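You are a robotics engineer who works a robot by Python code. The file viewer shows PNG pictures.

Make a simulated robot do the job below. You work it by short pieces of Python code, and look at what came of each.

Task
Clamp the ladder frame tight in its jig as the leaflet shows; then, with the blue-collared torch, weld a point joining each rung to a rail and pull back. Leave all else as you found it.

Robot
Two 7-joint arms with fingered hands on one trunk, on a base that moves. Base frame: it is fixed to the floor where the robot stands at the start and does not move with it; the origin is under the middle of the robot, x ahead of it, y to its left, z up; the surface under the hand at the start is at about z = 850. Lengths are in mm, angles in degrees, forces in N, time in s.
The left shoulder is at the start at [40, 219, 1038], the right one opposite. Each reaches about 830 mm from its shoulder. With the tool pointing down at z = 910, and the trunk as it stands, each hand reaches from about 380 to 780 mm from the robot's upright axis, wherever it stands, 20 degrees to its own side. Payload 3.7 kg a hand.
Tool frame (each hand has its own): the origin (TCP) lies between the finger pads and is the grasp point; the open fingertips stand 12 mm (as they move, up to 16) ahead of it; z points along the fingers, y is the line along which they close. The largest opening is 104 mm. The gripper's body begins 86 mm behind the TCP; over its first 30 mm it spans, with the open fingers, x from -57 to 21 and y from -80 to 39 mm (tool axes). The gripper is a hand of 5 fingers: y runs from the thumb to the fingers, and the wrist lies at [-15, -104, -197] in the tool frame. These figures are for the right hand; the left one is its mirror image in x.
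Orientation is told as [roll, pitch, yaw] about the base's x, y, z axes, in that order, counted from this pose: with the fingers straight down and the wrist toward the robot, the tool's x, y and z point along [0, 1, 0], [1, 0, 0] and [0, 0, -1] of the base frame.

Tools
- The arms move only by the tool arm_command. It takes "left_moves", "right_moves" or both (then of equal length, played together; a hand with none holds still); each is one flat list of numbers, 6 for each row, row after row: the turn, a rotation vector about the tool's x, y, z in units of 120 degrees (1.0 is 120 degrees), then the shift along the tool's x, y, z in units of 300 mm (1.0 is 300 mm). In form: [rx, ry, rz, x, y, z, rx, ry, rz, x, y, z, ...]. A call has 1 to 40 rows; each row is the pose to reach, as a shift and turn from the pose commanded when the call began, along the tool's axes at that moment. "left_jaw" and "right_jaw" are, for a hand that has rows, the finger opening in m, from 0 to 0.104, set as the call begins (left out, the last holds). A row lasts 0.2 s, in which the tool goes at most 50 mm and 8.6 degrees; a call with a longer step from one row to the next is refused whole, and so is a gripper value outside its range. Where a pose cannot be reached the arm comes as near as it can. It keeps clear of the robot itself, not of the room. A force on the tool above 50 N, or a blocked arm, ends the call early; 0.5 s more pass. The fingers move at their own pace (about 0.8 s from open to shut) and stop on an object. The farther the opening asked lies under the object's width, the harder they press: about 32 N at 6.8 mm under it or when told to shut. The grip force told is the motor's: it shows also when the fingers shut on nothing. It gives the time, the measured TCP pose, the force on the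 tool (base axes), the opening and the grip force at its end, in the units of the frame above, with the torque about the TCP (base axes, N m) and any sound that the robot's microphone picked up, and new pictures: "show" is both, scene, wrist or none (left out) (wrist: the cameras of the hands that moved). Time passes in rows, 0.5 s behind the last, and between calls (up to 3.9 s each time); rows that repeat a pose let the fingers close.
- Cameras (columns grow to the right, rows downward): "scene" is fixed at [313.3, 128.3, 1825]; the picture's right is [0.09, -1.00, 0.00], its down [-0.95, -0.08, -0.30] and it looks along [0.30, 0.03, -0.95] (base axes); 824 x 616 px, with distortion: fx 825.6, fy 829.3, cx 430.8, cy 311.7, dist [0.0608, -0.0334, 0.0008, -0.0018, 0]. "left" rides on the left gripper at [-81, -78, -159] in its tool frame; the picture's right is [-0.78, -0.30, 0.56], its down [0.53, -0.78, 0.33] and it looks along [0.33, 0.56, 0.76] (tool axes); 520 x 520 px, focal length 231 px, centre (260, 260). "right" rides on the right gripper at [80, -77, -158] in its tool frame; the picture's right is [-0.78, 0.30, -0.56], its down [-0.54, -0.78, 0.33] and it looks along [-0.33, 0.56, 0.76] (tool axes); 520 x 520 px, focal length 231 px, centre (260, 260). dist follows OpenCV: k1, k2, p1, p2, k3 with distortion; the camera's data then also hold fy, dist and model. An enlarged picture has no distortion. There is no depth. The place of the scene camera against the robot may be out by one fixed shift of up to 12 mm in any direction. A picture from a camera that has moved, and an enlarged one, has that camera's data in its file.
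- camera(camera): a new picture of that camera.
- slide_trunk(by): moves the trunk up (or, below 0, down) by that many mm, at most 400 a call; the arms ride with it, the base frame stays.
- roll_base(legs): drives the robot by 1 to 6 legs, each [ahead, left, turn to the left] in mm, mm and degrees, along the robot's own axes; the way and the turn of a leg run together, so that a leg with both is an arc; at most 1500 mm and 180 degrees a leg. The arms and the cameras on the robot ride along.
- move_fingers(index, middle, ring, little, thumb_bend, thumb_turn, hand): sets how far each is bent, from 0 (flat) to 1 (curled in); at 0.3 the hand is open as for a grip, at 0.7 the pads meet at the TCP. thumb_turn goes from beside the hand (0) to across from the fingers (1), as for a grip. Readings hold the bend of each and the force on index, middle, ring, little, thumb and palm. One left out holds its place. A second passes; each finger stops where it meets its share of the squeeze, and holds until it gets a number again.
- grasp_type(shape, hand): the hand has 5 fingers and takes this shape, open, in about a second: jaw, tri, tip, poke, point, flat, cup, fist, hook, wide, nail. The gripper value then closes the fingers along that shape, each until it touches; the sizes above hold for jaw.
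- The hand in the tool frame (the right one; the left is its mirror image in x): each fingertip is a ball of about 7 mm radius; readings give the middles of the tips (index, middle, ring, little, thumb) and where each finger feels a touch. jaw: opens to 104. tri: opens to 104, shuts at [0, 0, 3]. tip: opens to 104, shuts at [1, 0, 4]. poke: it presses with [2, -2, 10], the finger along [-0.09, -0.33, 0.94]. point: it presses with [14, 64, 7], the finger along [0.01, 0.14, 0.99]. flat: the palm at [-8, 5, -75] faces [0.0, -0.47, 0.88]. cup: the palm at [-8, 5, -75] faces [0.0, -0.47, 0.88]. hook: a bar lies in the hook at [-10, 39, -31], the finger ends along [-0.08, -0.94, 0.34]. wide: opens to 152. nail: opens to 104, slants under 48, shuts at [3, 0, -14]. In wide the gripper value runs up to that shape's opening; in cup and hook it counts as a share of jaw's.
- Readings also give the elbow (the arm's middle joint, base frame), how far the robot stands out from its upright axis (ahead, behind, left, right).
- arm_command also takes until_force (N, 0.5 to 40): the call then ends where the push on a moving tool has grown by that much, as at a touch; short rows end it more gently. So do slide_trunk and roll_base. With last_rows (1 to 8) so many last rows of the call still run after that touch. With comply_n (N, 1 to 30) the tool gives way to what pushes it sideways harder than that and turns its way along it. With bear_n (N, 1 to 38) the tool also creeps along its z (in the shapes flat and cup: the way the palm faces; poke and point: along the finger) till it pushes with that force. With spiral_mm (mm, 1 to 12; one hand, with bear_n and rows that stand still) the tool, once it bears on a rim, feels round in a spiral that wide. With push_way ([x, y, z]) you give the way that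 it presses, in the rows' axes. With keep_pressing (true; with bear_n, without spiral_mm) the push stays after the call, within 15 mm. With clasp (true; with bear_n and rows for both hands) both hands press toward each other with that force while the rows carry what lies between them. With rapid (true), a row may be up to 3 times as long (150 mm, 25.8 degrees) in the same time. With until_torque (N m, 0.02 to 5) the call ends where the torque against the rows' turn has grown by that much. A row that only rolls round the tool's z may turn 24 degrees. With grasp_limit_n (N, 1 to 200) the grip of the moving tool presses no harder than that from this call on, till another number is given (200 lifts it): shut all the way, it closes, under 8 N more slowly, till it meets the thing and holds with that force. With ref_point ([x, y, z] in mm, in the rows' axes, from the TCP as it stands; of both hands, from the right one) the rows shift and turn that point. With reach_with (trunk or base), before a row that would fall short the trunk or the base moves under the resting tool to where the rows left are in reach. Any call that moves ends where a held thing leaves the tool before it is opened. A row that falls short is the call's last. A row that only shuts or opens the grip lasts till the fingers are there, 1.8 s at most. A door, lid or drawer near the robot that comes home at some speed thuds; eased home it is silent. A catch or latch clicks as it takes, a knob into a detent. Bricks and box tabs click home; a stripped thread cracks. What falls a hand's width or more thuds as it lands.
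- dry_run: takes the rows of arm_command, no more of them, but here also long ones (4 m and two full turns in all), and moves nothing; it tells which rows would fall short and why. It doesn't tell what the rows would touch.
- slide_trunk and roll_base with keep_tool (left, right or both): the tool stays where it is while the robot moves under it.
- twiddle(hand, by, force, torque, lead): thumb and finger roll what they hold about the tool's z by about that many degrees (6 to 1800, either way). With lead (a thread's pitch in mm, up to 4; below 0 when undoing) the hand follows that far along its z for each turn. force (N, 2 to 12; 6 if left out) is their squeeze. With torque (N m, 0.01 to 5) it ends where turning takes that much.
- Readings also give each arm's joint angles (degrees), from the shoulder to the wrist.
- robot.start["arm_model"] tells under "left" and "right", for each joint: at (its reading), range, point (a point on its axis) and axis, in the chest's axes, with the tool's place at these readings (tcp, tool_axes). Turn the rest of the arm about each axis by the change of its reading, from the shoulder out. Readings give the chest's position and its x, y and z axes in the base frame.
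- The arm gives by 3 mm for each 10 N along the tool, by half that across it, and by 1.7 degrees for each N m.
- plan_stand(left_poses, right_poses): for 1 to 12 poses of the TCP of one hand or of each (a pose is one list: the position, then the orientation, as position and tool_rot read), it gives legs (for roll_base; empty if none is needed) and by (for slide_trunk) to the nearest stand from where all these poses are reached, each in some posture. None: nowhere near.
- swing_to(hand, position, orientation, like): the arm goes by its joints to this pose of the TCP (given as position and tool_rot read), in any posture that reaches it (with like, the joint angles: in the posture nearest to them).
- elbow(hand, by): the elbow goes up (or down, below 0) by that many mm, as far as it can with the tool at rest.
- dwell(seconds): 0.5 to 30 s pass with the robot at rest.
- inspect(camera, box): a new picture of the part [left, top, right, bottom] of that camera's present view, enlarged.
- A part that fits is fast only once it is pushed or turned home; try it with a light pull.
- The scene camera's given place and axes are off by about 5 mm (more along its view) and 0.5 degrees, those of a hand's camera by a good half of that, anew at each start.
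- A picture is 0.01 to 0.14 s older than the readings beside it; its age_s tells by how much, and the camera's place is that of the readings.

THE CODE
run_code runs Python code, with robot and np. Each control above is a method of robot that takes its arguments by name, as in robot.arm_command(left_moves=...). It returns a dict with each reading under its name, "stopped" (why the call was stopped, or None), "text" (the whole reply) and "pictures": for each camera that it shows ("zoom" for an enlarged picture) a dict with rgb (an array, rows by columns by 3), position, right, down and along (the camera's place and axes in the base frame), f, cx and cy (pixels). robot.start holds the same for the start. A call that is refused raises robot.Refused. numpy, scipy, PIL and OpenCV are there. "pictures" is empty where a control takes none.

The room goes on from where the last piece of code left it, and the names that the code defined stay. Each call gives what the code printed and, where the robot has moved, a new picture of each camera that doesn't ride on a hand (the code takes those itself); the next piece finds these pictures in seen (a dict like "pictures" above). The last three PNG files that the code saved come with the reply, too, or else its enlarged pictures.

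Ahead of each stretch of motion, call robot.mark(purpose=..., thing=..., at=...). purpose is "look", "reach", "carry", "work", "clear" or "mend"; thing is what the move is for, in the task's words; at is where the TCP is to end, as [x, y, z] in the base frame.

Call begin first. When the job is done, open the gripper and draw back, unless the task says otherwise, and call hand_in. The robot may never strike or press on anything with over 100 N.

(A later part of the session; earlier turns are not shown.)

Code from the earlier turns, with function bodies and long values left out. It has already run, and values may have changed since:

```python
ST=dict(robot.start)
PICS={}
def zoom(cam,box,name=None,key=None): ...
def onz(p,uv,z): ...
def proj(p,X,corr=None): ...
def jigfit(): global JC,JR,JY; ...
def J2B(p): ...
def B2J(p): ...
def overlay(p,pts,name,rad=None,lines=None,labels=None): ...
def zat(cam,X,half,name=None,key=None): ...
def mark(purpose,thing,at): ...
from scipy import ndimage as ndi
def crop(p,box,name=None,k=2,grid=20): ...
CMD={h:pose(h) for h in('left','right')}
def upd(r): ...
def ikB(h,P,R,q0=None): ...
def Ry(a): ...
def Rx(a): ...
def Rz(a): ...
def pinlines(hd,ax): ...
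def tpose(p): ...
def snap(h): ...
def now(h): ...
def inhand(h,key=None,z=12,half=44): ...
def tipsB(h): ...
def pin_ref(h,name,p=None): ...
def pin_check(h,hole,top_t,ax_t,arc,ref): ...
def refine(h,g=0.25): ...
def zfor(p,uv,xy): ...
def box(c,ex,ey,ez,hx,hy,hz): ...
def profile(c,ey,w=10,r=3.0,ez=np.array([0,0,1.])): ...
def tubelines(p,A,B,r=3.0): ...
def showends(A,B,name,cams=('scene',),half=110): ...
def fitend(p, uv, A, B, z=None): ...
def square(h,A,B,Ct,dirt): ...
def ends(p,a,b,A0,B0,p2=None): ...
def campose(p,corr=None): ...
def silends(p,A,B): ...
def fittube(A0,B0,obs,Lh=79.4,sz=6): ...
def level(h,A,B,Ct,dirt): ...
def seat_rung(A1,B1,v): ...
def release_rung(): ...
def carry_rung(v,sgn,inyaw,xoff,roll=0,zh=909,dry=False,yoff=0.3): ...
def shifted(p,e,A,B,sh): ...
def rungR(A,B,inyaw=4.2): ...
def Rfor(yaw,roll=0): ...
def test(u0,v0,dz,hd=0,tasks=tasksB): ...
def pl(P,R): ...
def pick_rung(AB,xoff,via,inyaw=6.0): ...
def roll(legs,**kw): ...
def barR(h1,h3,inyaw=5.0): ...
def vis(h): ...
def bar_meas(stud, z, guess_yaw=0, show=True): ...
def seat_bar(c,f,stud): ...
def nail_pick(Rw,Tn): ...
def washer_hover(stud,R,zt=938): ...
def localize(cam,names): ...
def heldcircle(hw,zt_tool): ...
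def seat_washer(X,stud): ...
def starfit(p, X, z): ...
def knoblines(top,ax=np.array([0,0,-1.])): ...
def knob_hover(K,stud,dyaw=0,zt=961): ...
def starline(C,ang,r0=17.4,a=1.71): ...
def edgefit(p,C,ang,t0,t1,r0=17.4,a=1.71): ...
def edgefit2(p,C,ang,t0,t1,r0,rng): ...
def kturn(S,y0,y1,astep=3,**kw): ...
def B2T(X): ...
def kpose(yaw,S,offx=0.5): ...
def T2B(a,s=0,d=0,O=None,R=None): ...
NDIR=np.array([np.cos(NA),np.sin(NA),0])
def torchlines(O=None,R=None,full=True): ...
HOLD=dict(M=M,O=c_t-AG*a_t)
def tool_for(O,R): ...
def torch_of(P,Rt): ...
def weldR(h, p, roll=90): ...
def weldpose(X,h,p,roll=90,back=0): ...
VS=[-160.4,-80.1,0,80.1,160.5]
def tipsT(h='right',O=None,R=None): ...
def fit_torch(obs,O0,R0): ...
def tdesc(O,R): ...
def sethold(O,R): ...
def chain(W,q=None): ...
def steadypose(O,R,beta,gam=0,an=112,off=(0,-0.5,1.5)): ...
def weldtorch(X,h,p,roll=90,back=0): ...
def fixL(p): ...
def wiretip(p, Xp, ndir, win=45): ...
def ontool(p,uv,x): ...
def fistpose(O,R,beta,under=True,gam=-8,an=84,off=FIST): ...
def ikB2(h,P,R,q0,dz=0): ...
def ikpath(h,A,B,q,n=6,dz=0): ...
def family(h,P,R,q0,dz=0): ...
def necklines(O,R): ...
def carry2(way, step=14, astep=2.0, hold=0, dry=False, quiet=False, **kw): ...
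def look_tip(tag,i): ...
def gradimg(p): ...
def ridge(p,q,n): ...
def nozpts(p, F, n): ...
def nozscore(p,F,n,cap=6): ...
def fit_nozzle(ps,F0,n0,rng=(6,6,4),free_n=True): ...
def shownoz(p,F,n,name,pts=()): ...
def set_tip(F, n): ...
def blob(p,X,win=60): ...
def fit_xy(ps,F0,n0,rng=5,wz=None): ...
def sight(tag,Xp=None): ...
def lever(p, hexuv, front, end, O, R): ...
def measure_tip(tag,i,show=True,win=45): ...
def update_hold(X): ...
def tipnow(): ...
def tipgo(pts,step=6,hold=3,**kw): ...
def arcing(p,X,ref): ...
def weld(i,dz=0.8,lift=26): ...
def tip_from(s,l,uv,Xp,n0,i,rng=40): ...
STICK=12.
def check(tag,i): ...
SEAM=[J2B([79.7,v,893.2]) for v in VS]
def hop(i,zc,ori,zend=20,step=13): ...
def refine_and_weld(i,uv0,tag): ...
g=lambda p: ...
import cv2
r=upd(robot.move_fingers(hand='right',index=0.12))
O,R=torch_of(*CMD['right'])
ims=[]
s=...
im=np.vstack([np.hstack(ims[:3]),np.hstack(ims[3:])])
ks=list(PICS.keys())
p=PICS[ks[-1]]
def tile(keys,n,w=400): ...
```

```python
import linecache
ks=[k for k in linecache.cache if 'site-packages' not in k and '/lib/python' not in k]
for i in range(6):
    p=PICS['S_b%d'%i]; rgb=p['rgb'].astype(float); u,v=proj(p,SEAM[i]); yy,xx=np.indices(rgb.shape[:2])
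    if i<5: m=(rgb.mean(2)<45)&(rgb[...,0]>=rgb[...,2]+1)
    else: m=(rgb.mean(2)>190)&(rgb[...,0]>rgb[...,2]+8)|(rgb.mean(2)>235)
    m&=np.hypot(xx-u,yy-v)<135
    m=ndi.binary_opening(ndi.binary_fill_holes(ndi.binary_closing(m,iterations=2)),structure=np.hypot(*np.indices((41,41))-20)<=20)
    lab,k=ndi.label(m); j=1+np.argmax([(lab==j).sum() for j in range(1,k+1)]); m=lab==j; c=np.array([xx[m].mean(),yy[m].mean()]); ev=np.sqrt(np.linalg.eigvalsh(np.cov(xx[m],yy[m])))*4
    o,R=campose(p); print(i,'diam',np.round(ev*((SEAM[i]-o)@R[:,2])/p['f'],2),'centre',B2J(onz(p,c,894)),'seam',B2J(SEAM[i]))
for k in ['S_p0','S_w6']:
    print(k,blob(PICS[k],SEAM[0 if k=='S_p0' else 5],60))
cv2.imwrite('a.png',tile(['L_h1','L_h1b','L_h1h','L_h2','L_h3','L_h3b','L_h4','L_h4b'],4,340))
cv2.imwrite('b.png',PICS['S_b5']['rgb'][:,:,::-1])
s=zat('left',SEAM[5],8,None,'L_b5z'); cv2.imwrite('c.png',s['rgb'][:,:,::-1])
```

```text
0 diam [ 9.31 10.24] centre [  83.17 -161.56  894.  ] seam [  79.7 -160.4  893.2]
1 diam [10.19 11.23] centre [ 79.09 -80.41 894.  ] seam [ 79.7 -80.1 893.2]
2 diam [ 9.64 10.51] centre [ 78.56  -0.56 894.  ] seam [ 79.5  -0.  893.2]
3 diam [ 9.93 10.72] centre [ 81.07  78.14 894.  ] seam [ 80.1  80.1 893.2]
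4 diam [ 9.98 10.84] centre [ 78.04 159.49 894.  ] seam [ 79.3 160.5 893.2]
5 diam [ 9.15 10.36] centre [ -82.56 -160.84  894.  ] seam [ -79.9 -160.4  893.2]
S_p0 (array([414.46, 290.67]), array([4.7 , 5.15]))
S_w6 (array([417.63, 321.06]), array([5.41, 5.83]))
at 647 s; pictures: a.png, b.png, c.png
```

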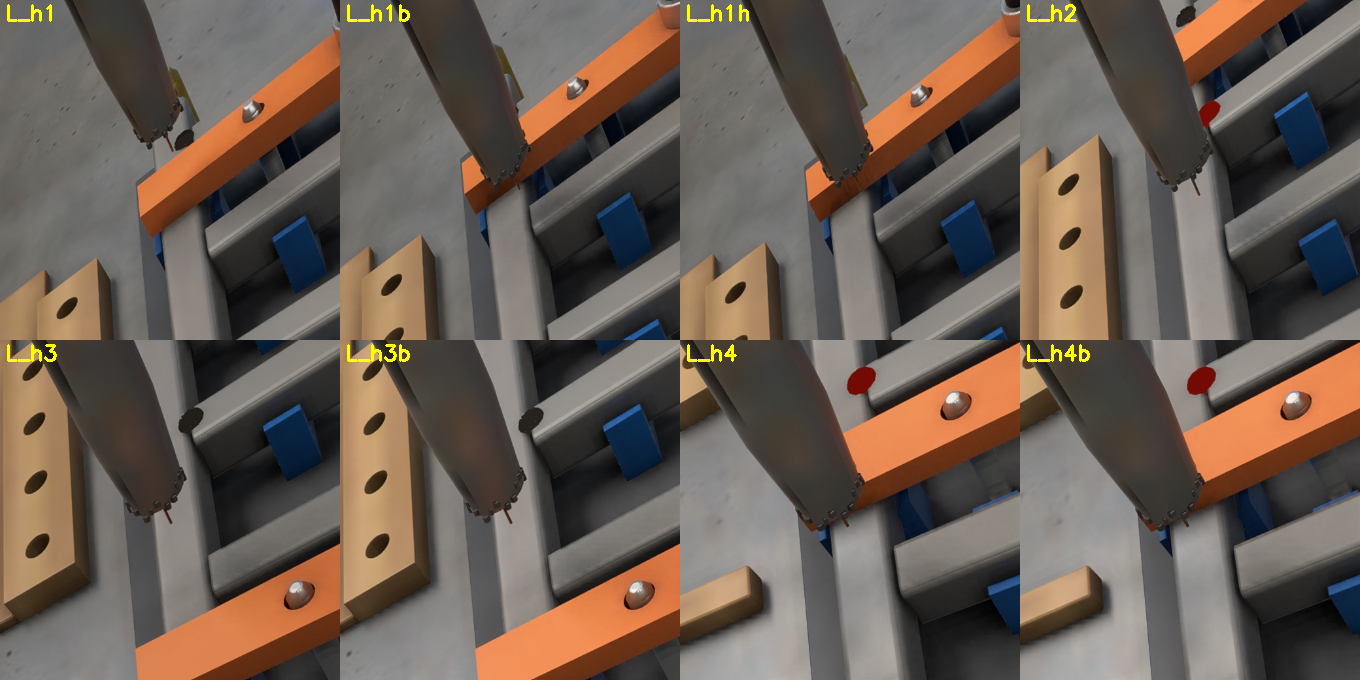

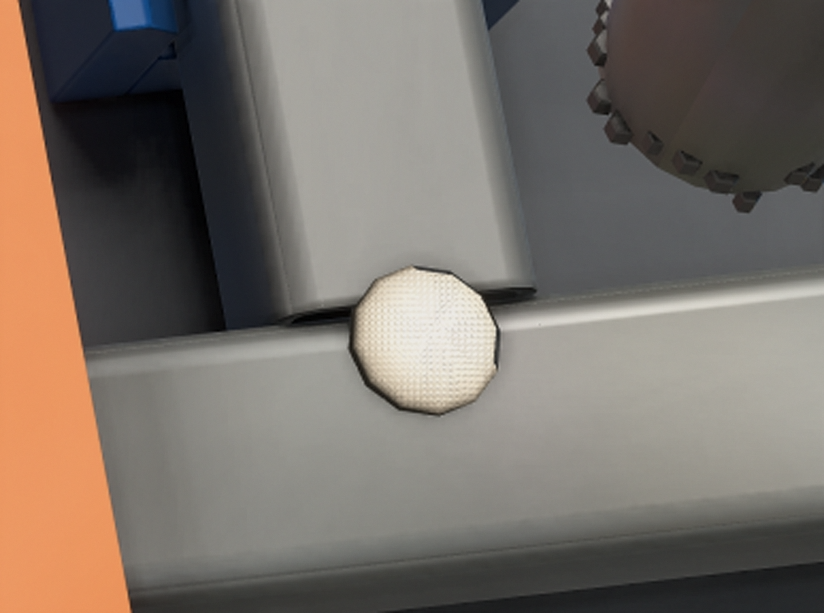

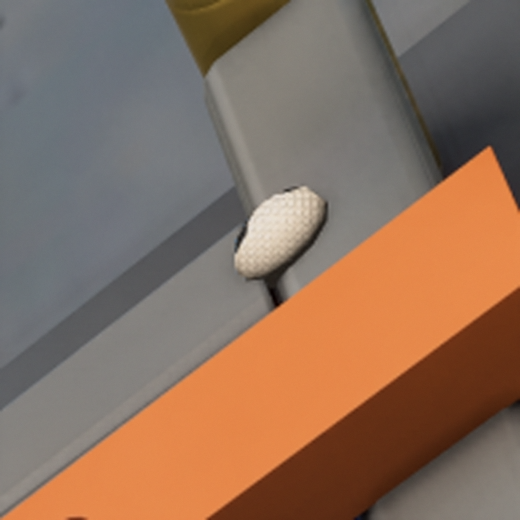

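```python
def boost(a,g=3.2): return np.clip(a.astype(float)*g,0,255).astype(np.uint8)
ims=[]
for i in range(6):
    s=zat('scene',SEAM[i],7,None,'Sz%d'%i); a=s['rgb']; a=a[:,104:104+616]; ims.append(cv2.resize(boost(a,3.2 if i<5 else 0.9),(400,400)))
cv2.imwrite('a.png',np.vstack([np.hstack(ims[:3]),np.hstack(ims[3:])])[:,:,::-1])
ims=[]
for i in range(6):
    s=zat('left',SEAM[i],8 if i!=4 else 12,None,'Lz%d'%i); ims.append(cv2.resize(boost(s['rgb'],3.2 if i<5 else 0.9),(400,400)))
cv2.imwrite('b.png',np.vstack([np.hstack(ims[:3]),np.hstack(ims[3:])])[:,:,::-1])
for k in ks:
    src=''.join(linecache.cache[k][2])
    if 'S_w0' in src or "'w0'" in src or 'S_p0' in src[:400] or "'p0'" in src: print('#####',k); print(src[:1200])
```

```text
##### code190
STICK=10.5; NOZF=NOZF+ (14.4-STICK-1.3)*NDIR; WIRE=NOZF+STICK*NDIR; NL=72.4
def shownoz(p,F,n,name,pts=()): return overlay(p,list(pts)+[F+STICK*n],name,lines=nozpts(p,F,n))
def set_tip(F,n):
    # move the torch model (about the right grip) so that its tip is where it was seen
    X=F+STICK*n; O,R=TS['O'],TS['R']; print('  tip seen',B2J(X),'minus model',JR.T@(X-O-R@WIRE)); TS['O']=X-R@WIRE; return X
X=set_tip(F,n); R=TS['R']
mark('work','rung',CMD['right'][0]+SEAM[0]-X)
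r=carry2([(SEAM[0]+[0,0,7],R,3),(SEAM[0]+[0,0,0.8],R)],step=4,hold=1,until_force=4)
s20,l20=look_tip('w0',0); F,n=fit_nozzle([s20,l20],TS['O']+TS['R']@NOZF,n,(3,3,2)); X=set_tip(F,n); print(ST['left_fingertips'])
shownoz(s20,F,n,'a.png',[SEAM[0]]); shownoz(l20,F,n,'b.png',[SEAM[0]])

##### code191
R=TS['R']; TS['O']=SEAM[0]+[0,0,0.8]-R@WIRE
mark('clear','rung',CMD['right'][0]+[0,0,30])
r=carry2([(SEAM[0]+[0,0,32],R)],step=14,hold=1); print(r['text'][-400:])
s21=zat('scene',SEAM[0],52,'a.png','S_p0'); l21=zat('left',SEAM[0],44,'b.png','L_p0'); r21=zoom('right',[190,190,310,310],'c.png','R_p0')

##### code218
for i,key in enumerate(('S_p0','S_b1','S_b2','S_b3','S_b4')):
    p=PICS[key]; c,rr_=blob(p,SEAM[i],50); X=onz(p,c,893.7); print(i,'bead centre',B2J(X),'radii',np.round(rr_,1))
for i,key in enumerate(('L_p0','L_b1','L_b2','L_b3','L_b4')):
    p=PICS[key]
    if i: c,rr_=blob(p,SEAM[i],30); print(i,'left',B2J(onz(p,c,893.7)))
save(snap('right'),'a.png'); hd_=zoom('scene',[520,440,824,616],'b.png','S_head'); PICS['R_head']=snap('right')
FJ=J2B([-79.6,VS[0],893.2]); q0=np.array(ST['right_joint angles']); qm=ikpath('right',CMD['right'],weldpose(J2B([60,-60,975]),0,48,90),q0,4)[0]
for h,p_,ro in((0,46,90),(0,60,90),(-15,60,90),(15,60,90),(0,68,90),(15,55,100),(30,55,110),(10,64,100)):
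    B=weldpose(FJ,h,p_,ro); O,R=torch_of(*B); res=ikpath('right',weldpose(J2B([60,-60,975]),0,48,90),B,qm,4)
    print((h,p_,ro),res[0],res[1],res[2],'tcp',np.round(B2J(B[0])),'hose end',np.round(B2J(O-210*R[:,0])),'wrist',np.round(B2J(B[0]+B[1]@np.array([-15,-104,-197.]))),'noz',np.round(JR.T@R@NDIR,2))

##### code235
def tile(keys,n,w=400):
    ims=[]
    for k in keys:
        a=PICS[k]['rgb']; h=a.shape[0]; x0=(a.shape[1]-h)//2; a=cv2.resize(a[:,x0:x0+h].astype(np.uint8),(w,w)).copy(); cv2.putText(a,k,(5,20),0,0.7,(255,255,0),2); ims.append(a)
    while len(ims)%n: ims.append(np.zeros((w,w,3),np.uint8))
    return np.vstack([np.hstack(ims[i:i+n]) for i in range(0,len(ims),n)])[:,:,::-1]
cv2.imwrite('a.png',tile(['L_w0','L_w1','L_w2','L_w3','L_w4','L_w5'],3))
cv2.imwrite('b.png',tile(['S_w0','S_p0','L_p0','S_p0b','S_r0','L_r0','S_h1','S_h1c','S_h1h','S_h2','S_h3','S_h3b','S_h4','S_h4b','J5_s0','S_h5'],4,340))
at 647 s; pictures: a.png, b.png
```

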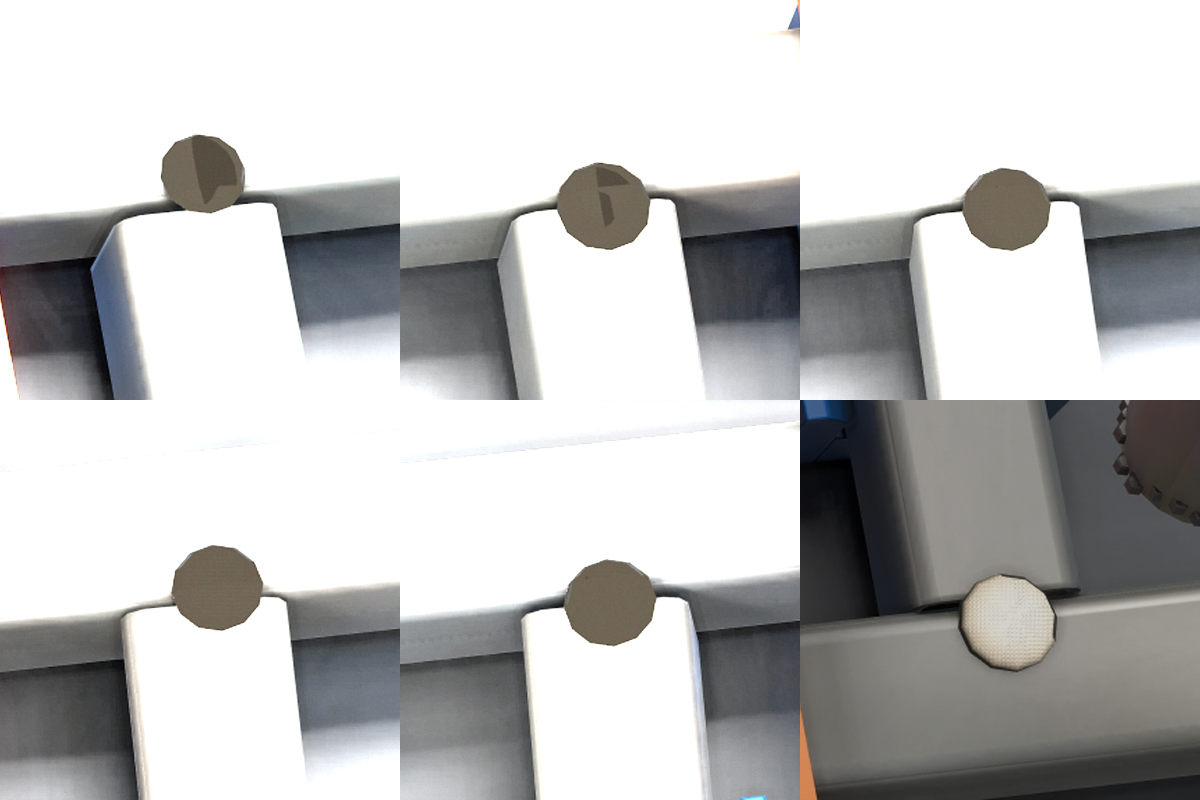

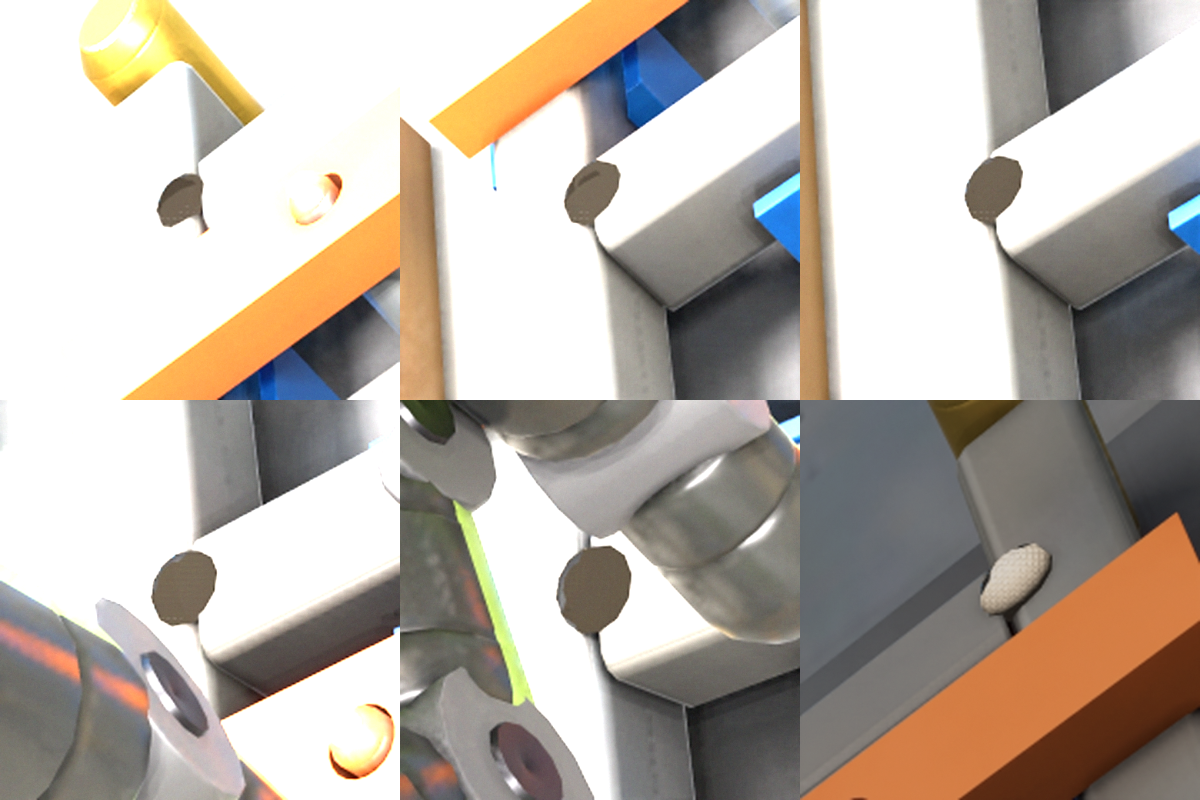

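```python
tdesc(*torch_of(*CMD['right'])); print(np.round(HOLD['M'],2),HOLD['O'])
q0=np.array(ST['right_joint angles'])
for v in VS[1:]:
    print('v',v)
    for h,p_,ro in((8,62,94),(25,60,94),(40,58,94),(55,56,94),(70,56,94),(40,66,94),(25,68,94)):
        B=weldpose(J2B([-79.9,v,893.2]),h,p_,ro); O,R=torch_of(*B); res=ikpath('right',CMD['right'],B,q0,5)
        print('  ',(h,p_,ro),res[0],res[1],res[2],'tcp',np.round(B2J(B[0])),'hose end',np.round(B2J(O-210*R[:,0])),'wrist',np.round(B2J(B[0]+B[1]@np.array([-15,-104,-197.]))),'elbow',np.round(res[3]),'noz',np.round(JR.T@R@NDIR,2))
cv2.imwrite('a.png',PICS['S_head']['rgb'][:,:,::-1]); p=snap('right'); cv2.imwrite('b.png',p['rgb'][:,:,::-1]); p=snap('left'); cv2.imwrite('c.png',p['rgb'][:,:,::-1])
```

```text
O [-133.64 -159.16 1192.5 ] head 2.0 pitch 58.4 s down 31.5 wire [ -79.9 -160.4  934.2] nozf [ -77.8  -160.05  946.01]
[[ 0.83 -0.48  0.28]
 [ 0.37  0.86  0.36]
 [-0.41 -0.19  0.89]] [ 69.28  36.96 -46.01]
v -80.1
   (8, 62, 94) [ 95.  27. -56. 104. -10.  62. -20.] 0 40 tcp [-153.  -89. 1238.] hose end [-214. -105. 1340.] wrist [ -82. -300. 1225.] elbow [-211. -506. 1059.] noz [-0.24  0.01 -0.97]
   (25, 60, 94) [ 95.  21. -58.  91.  -2.  83. -28.] 0 32 tcp [-158. -115. 1235.] hose end [-215. -150. 1335.] wrist [ -28. -296. 1223.] elbow [-189. -481. 1062.] noz [-0.2  -0.04 -0.98]
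   (40, 58, 94) [ 95.  13. -58.  79.   1. 102. -30.] 0 13 tcp [-155. -141. 1232.] hose end [-204. -192. 1329.] wrist [  17. -283. 1221.] elbow [-166. -446. 1060.] noz [-0.16 -0.07 -0.98]
   (55, 56, 94) [ 92.   2. -51.  65.   2. 115. -26.] 29.3 0 tcp [-143. -169. 1228.] hose end [-179. -233. 1323.] wrist [  60. -260. 1219.] elbow [-140. -392. 1051.] noz [-0.11 -0.08 -0.99]
   (70, 56, 94) [101. -20. -34.  11.   5. 115.  -8.] 243.7 0 tcp [-118. -182. 1228.] hose end [-136. -253. 1323.] wrist [ 102. -218. 1219.] elbow [-129. -273. 1097.] noz [-0.09 -0.11 -0.99]
   (40, 66, 94) [ 98.   6. -61.  66.   3. 105. -25.] 0 10 tcp [-118. -111. 1242.] hose end [-156. -152. 1348.] wrist [  53. -253. 1226.] elbow [-149. -407. 1079.] noz [-0.26 -0.16 -0.95]
   (25, 68, 94) [ 98.  14. -62.  79.  -0.  87. -23.] 0 28 tcp [-114.  -94. 1243.] hose end [-158. -123. 1351.] wrist [  14. -277. 1226.] elbow [-170. -449. 1076.] noz [-0.32 -0.1  -0.94]
v 0
   (8, 62, 94) [ 99.  16. -61. 102. -12.  52. -21.] 0 39 tcp [-153.   -9. 1238.] hose end [-214.  -25. 1340.] wrist [ -82. -220. 1225.] elbow [-178. -459. 1083.] noz [-0.24  0.01 -0.97]
   (25, 60, 94) [100.  12. -64.  90.  -2.  75. -32.] 0 35 tcp [-158.  -35. 1235.] hose end [-215.  -70. 1335.] wrist [ -28. -216. 1223.] elbow [-165. -437. 1086.] noz [-0.2  -0.04 -0.98]
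   (40, 58, 94) [100.   5. -65.  77.   3.  95. -37.] 0 20 tcp [-155.  -61. 1232.] hose end [-204. -112. 1329.] wrist [  17. -203. 1221.] elbow [-150. -404. 1088.] noz [-0.16 -0.07 -0.98]
   (55, 56, 94) [ 99.  -4. -63.  61.   4. 115. -37.] 3.3 0 tcp [-143.  -88. 1228.] hose end [-179. -153. 1323.] wrist [  60. -180. 1219.] elbow [-134. -355. 1085.] noz [-0.11 -0.08 -0.99]
   (70, 56, 94) [105. -23. -48.   9.   6. 115. -24.] 222.0 0 tcp [-118. -102. 1228.] hose end [-136. -173. 1323.] wrist [ 102. -138. 1219.] elbow [-134. -251. 1110.] noz [-0.09 -0.11 -0.99]
   (40, 66, 94) [103.  -3. -68.  62.   5. 100. -31.] 0 15 tcp [-118.  -31. 1242.] hose end [-156.  -72. 1348.] wrist [  53. -173. 1226.] elbow [-139. -358. 1103.] noz [-0.26 -0.16 -0.95]
   (25, 68, 94) [102.   5. -68.  77.   2.  80. -28.] 0 28 tcp [-114.  -14. 1243.] hose end [-158.  -43. 1351.] wrist [  14. -197. 1226.] elbow [-152. -403. 1099.] noz [-0.32 -0.1  -0.94]
v 80.1
   (8, 62, 94) [105.   6. -68.  97.  -8.  44. -26.] 0 29 tcp [-153.   71. 1238.] hose end [-214.   55. 1340.] wrist [ -82. -140. 1225.] elbow [-157. -403. 1116.] noz [-0.24  0.01 -0.97]
   (25, 60, 94) [106.   2. -71.  84.   2.  68. -38.] 0 25 tcp [-158.   45. 1235.] hose end [-215.   10. 1335.] wrist [ -28. -136. 1223.] elbow [-149. -381. 1117.] noz [-0.2  -0.04 -0.98]
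   (40, 58, 94) [106.  -5. -72.  70.   6.  91. -43.] 0 18 tcp [-155.   19. 1232.] hose end [-204.  -32. 1329.] wrist [  17. -123. 1221.] elbow [-140. -347. 1115.] noz [-0.16 -0.07 -0.98]
   (55, 56, 94) [106. -15. -70.  51.   7. 114. -44.] 0 1 tcp [-143.   -8. 1228.] hose end [-179.  -73. 1323.] wrist [  60. -100. 1219.] elbow [-133. -293. 1112.] noz [-0.11 -0.08 -0.99]
   (70, 56, 94) [108. -23. -58.   8.   8. 115. -34.] 221.5 0 tcp [-118.  -22. 1228.] hose end [-136.  -93. 1323.] wrist [ 102.  -58. 1219.] elbow [-139. -247. 1122.] noz [-0.09 -0.11 -0.99]
   (40, 66, 94) [108. -14. -74.  52.   9.  98. -37.] 0 9 tcp [-118.   50. 1242.] hose end [-156.    8. 1348.] wrist [  53.  -93. 1226.] elbow [-137. -293. 1125.] noz [-0.26 -0.16 -0.95]
   (25, 68, 94) [108.  -5. -74.  70.   6.  75. -34.] 0 18 tcp [-114.   66. 1243.] hose end [-158.   37. 1351.] wrist [  14. -117. 1226.] elbow [-143. -344. 1126.] noz [-0.32 -0.1  -0.94]
v 160.5
   (8, 62, 94) [113.  -6. -74.  88.   2.  40. -36.] 0 17 tcp [-153.  152. 1238.] hose end [-214.  135. 1340.] wrist [ -82.  -60. 1225.] elbow [-151. -336. 1151.] noz [-0.24  0.01 -0.97]
   (25, 60, 94) [112. -10. -77.  74.   9.  66. -45.] 0 13 tcp [-158.  126. 1235.] hose end [-215.   91. 1335.] wrist [ -28.  -56. 1223.] elbow [-146. -313. 1146.] noz [-0.2  -0.04 -0.98]
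   (40, 58, 94) [111. -17. -77.  58.  11.  90. -48.] 0 6 tcp [-155.   99. 1232.] hose end [-204.   48. 1329.] wrist [  17.  -43. 1221.] elbow [-142. -274. 1138.] noz [-0.16 -0.07 -0.98]
   (55, 56, 94) [113. -23. -78.  33.  15. 115. -49.] 58.3 0 tcp [-143.   72. 1228.] hose end [-179.    8. 1323.] wrist [  60.  -20. 1219.] elbow [-145. -242. 1139.] noz [-0.11 -0.08 -0.99]
   (70, 56, 94) [110. -23. -65.   7.  11. 115. -41.] 240.4 0 tcp [-118.   59. 1228.] hose end [-136.  -13. 1323.] wrist [ 102.   22. 1219.] elbow [-142. -245. 1132.] noz [-0.09 -0.11 -0.99]
   (40, 66, 94) [115. -23. -82.  34.  18. 101. -41.] 61.6 0 tcp [-118.  130. 1242.] hose end [-156.   88. 1348.] wrist [  53.  -13. 1226.] elbow [-150. -240. 1149.] noz [-0.26 -0.16 -0.95]
   (25, 68, 94) [114. -18. -79.  57.  13.  75. -39.] 0 5 tcp [-114.  146. 1243.] hose end [-158.  117. 1351.] wrist [  14.  -36. 1226.] elbow [-145. -269. 1146.] noz [-0.32 -0.1  -0.94]
at 647 s; pictures: a.png, b.png, c.png
```

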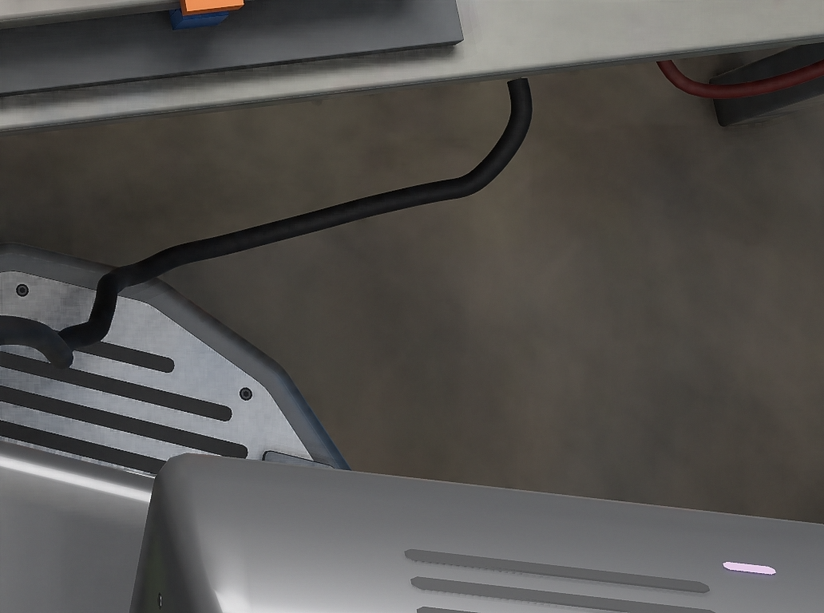

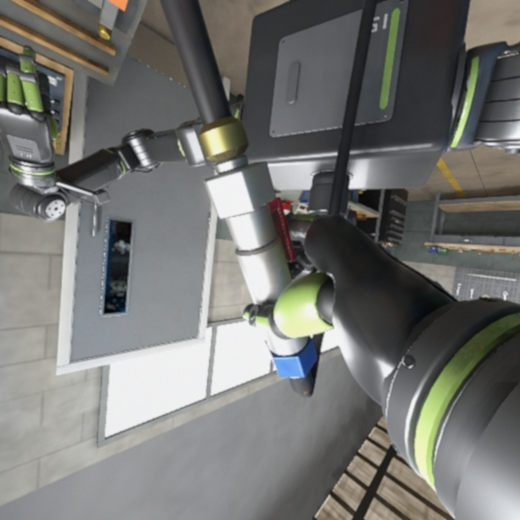

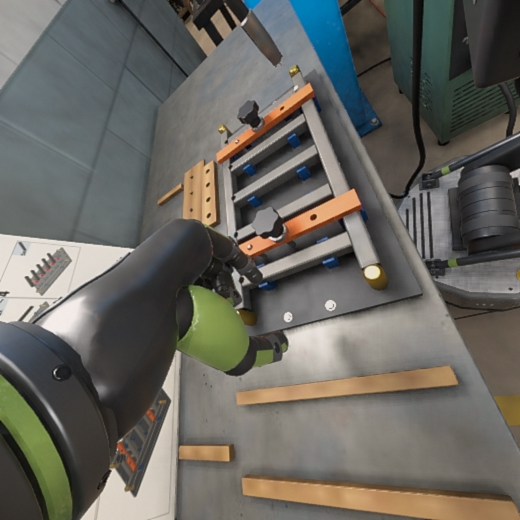

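```python
SEAM=SEAM[:6]+[J2B([-79.9,v,893.2]) for v in VS[1:]]
print('scene cam in J',B2J(campose(snap('scene'))[0]),'left cam',B2J(campose(fixL(snap('left')))[0]))
ims=[]
for i in range(6,10):
    s=zat('scene',SEAM[i],16,None,'S_f%d'%i); v=B2J(SEAM[i])[1]
    L=[[J2B([-79.9,v-14,893.2]),J2B([-79.9,v+14,893.2])],[J2B([-70,v-10,891.2]),J2B([-60,v-10,891.2])],[J2B([-70,v+10,891.2]),J2B([-60,v+10,891.2])]]
    ims.append(cv2.resize(np.array(overlay(s,[SEAM[i]],None,lines=L)),(618,462)))
cv2.imwrite('a.png',np.vstack([np.hstack(ims[:2]),np.hstack(ims[2:])])[:,:,::-1])
ims=[]
for i in range(6,10):
    s=fixL(zat('left',SEAM[i],18,None,'L_f%d'%i)); v=B2J(SEAM[i])[1]
    L=[[J2B([-79.9,v-14,893.2]),J2B([-79.9,v+14,893.2])]]
    ims.append(np.array(overlay(s,[SEAM[i]],None,lines=L)))
cv2.imwrite('b.png',np.vstack([np.hstack(ims[:2]),np.hstack(ims[2:])])[:,:,::-1])
```

```text
scene cam in J [-258.61   98.07 1831.22] left cam [-106.18  294.29 1146.25]
at 647 s; pictures: a.png, b.png
```

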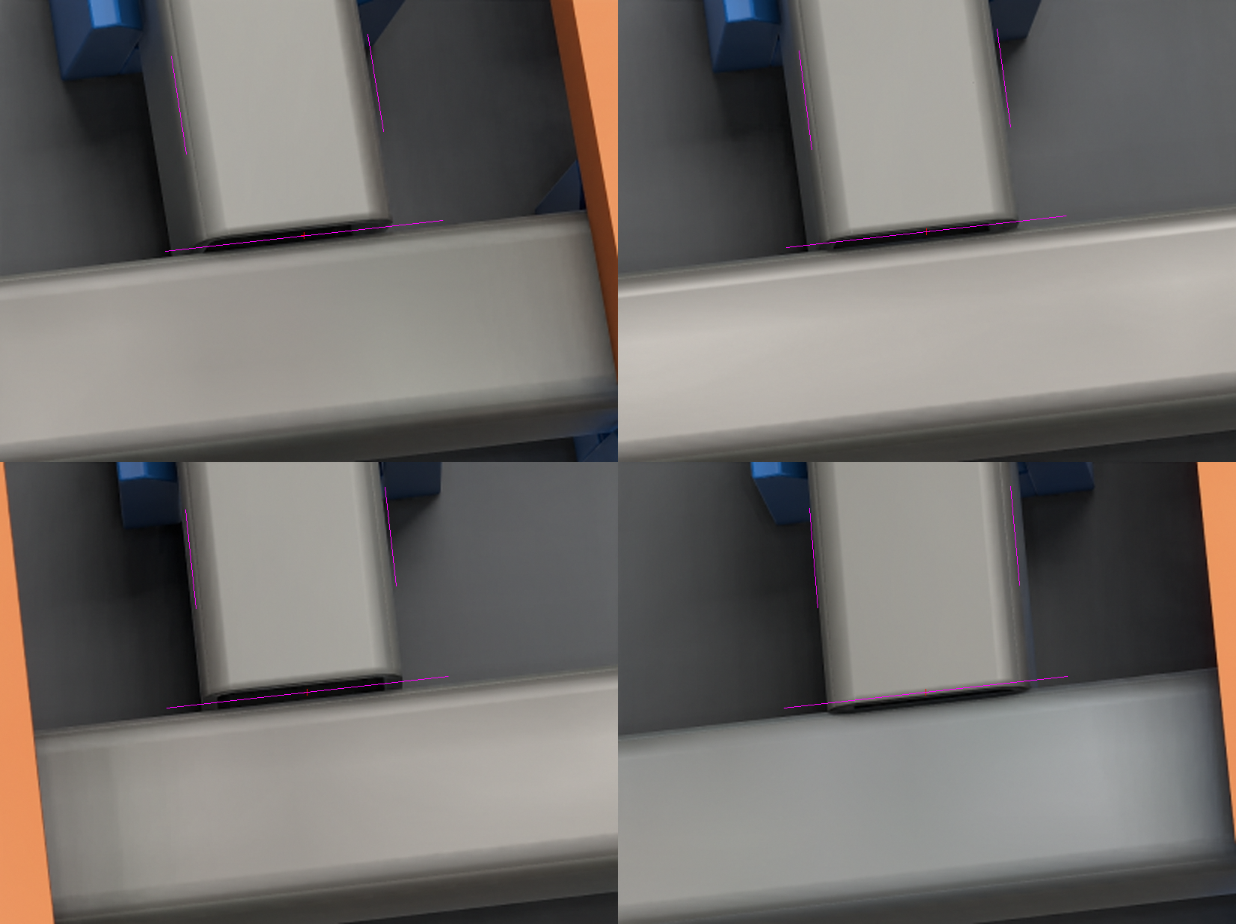

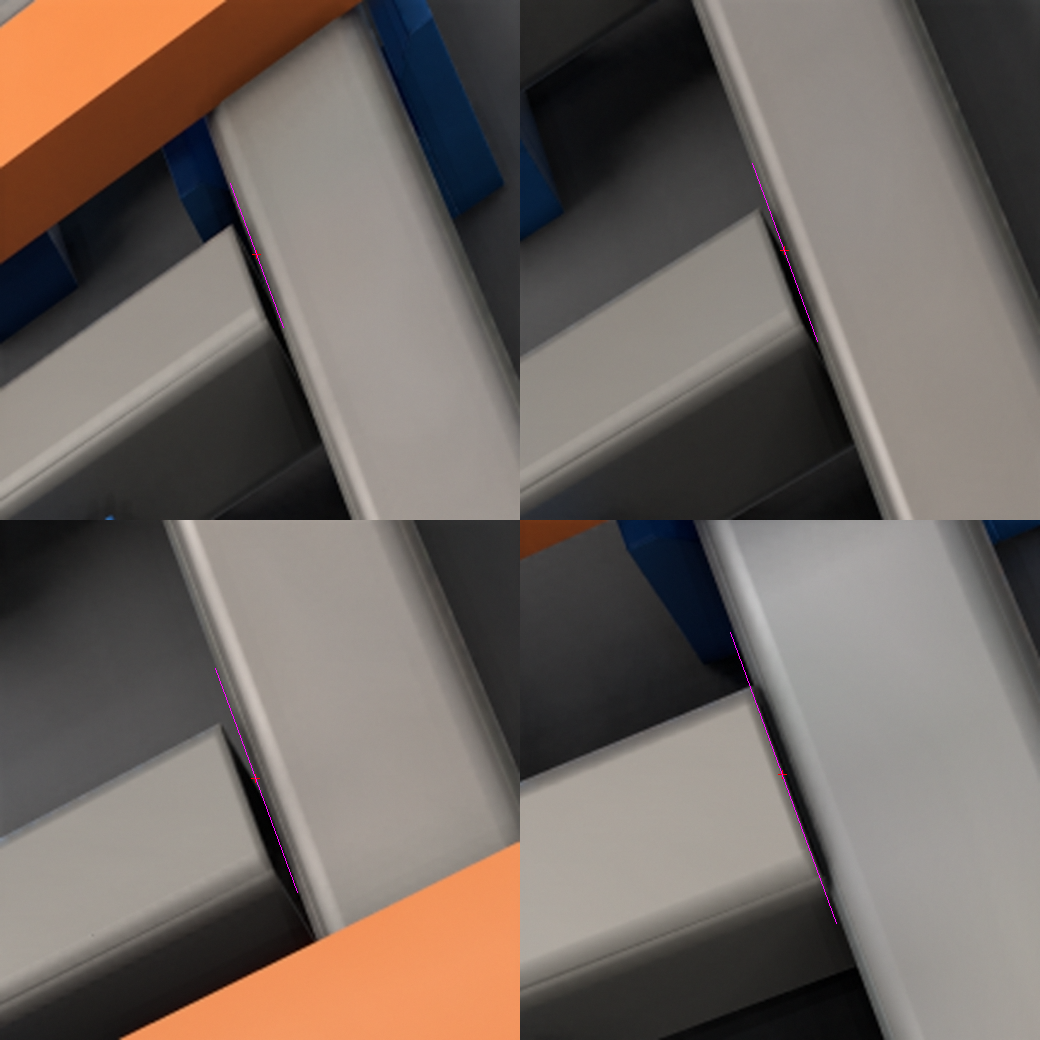

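```python
for i,du in zip(range(6,10),(-79.6,-79.6,-79.4,-80.1)): SEAM[i]=J2B([du,VS[i-5],893.2])
mark('mend','rung',CMD['right'][0])
ST.pop('heard',None)
r=upd(robot.move_fingers(hand='right',index=0.36,thumb_bend=0.80))
print(r.get('heard'), r['right_bend'], r['right_finger forces'], r.get('right_touch'))
s,l,Xp,n0=check('h10',5)
```

```text
click [0.18, 0.62, 0.65, 0.79, 0.64, 0.98] [4.6, 9.6, 9.9, 16.9, 26.2, 0.0] [[13.8, 44.0, -42.8], [-14.4, 12.0, 2.9], [-30.7, 8.0, 1.1], [-32.8, -11.0, -18.9], [5.9, -9.7, -5.7]]
expected wire px [279.99 281.16]
at 648 s; pictures: scene, a.png, b.png, c.png
```

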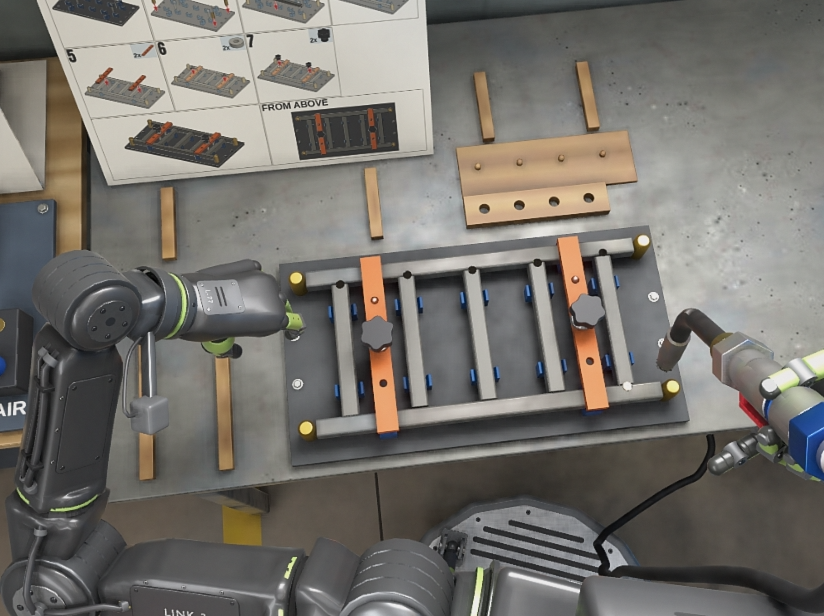

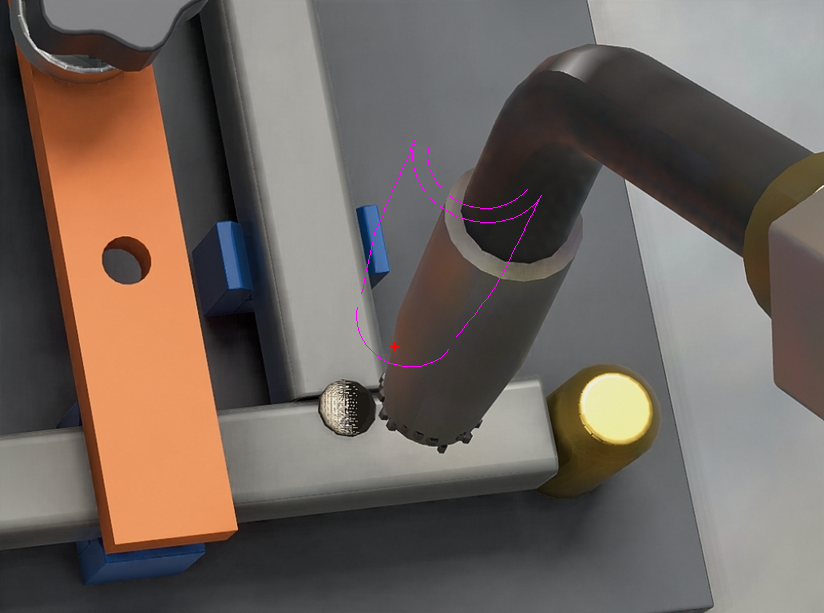

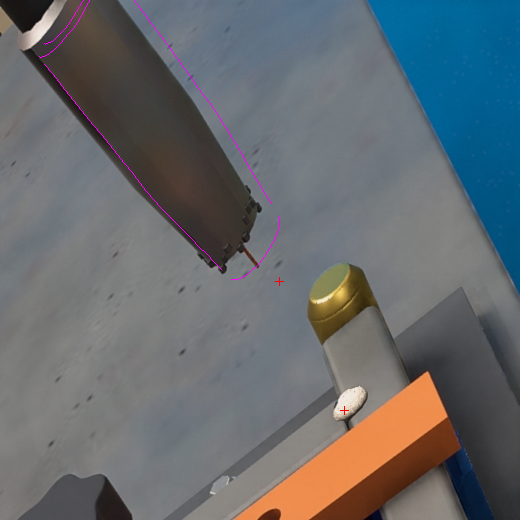

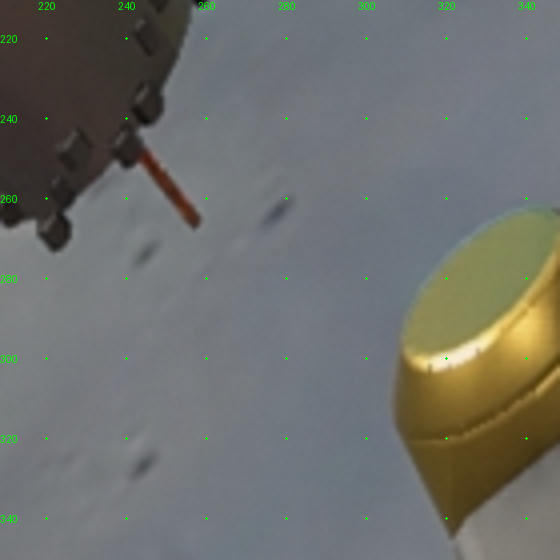

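```python
ims=[]
for half,off in ((52,None),(52,(0,0)),(30,(0,0)),(14,(0,0)),(7,(0,0)),(52,(30,-30)),(52,(-30,30)),(100,(0,0))):
    c=Xp-20*n0 if off is None else SEAM[5]+JR@np.array([off[0],off[1],0])
    s=zat('scene',c,half,None,'tmp'); u,v=proj(s,J2B([-82.5,-160.8,894])); w=abs(proj(s,J2B([-82.5,-170.8,894]))[0]-u)
    a=cv2.getRectSubPix(s['rgb'].astype(np.uint8),(int(2*w),int(2*w)),(float(u),float(v))); ims.append(cv2.resize(a,(320,320),interpolation=cv2.INTER_NEAREST))
cv2.imwrite('a.png',np.vstack([np.hstack(ims[:4]),np.hstack(ims[4:])])[:,:,::-1])
s=zat('scene',SEAM[5],9,None,'tmp'); cv2.imwrite('b.png',s['rgb'][:,:,::-1])
s=zat('left',SEAM[5],9,None,'tmp'); cv2.imwrite('c.png',s['rgb'][:,:,::-1])
```

```text
at 651 s; pictures: a.png, b.png, c.png
```

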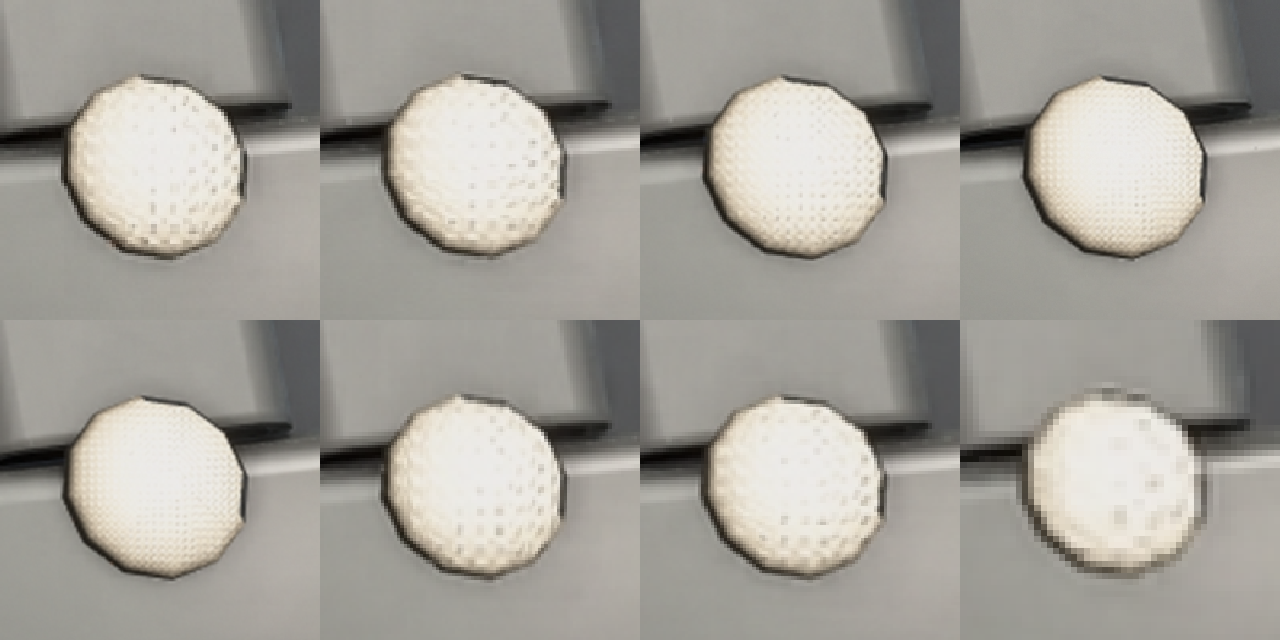

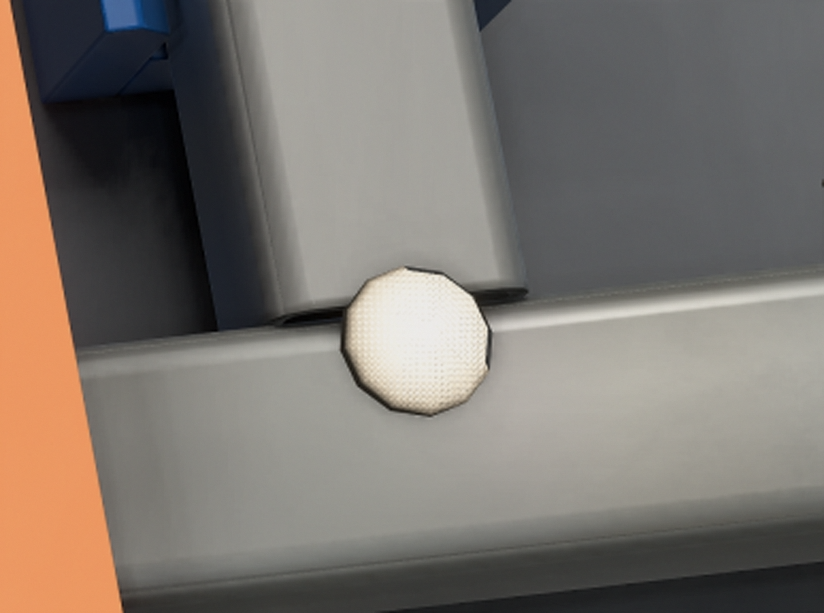

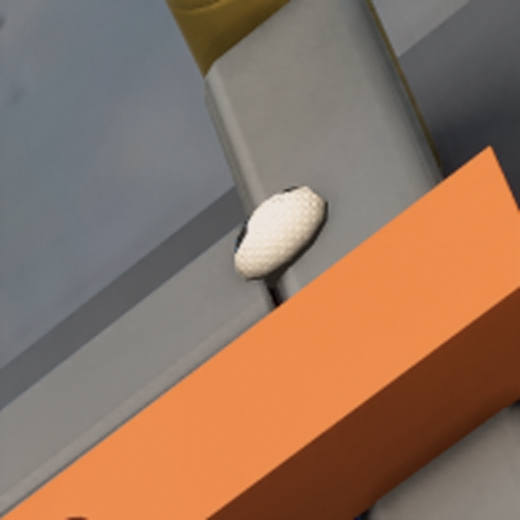

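```python
Xg=Xp+JR@np.array([10,-35,3])
s,l,Xp2,n0=sight('h11',Xg)
u,v=proj(l,Xg).astype(int); print(u,v)
crop(l,[u-90,v-90,u+90,v+90],'c.png',4)
shownoz(s,Xg-STICK*n0,n0,'a.png',[SEAM[5]]); shownoz(l,Xg-STICK*n0,n0,'b.png',[SEAM[5]])
```

```text
278 279
at 651 s; pictures: c.png, a.png, b.png
```

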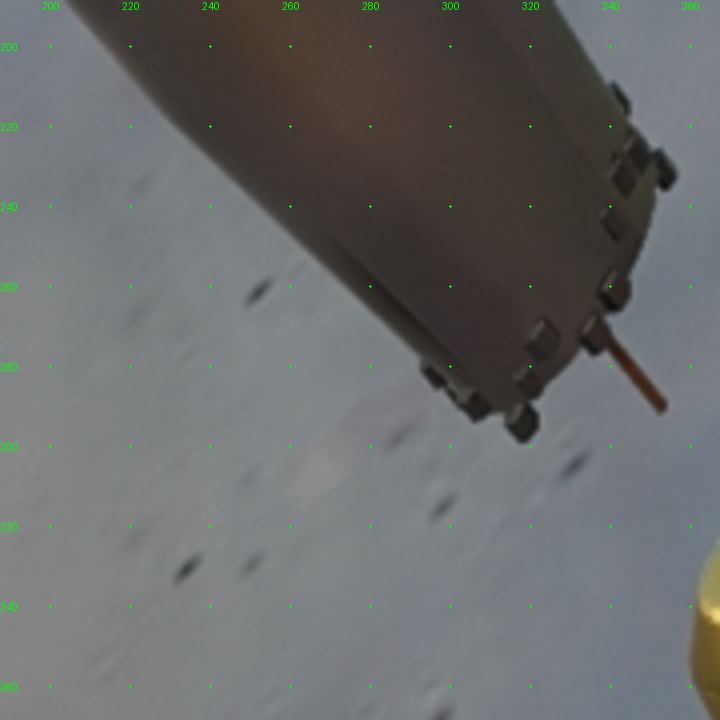

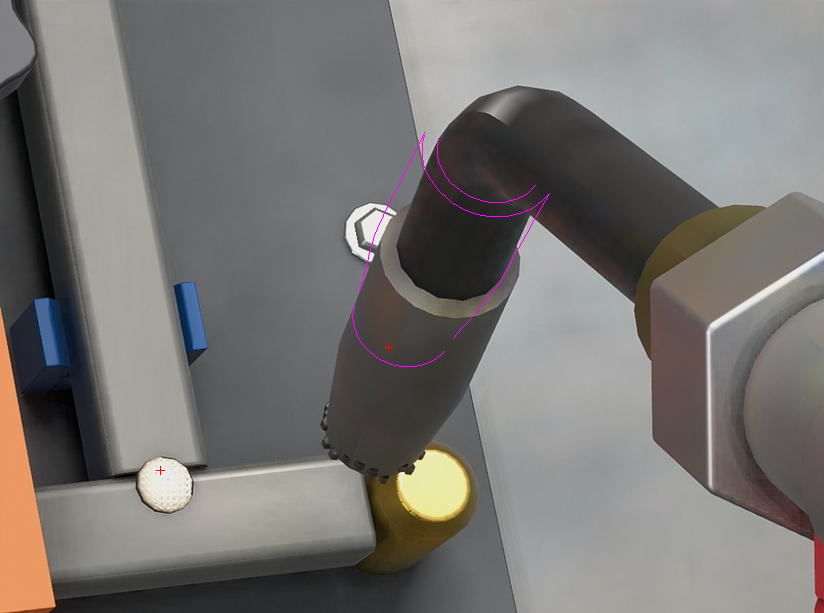

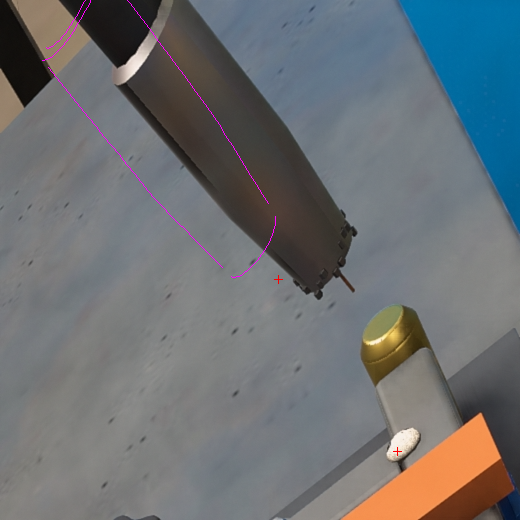

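```python
X,n=tip_from(s,l,(353.3,291),Xg,n0,5,rng=25)
s,l,_,_=sight('h12',X); uv,sc_=wiretip(l,X,n,30); print(uv,sc_,proj(l,X))
X,n=tip_from(s,l,uv,X,n,5,rng=10)
O,R=torch_of(*CMD['right'])
s2=zat('scene',O-40*R[:,0],80,None,'S_g2'); cv2.imwrite('b.png',s2['rgb'][:,:,::-1])
p=zoom('right',[180,110,360,400],None,'R_g2'); cv2.imwrite('c.png',p['rgb'][:,:,::-1])
```

```text
tip [ -86.79 -189.93  923.6 ] to seam [ -6.89 -29.53  30.4 ] score 20.9 dir [-0.21 -0.04 -0.98]
[277.09 279.94] 24.638623706602353 [276.5 279.2]
tip [ -86.84 -190.19  923.21] to seam [ -6.94 -29.79  30.01] score 20.5 dir [-0.22 -0.04 -0.98]
at 651 s; pictures: a.png, b.png, c.png
```

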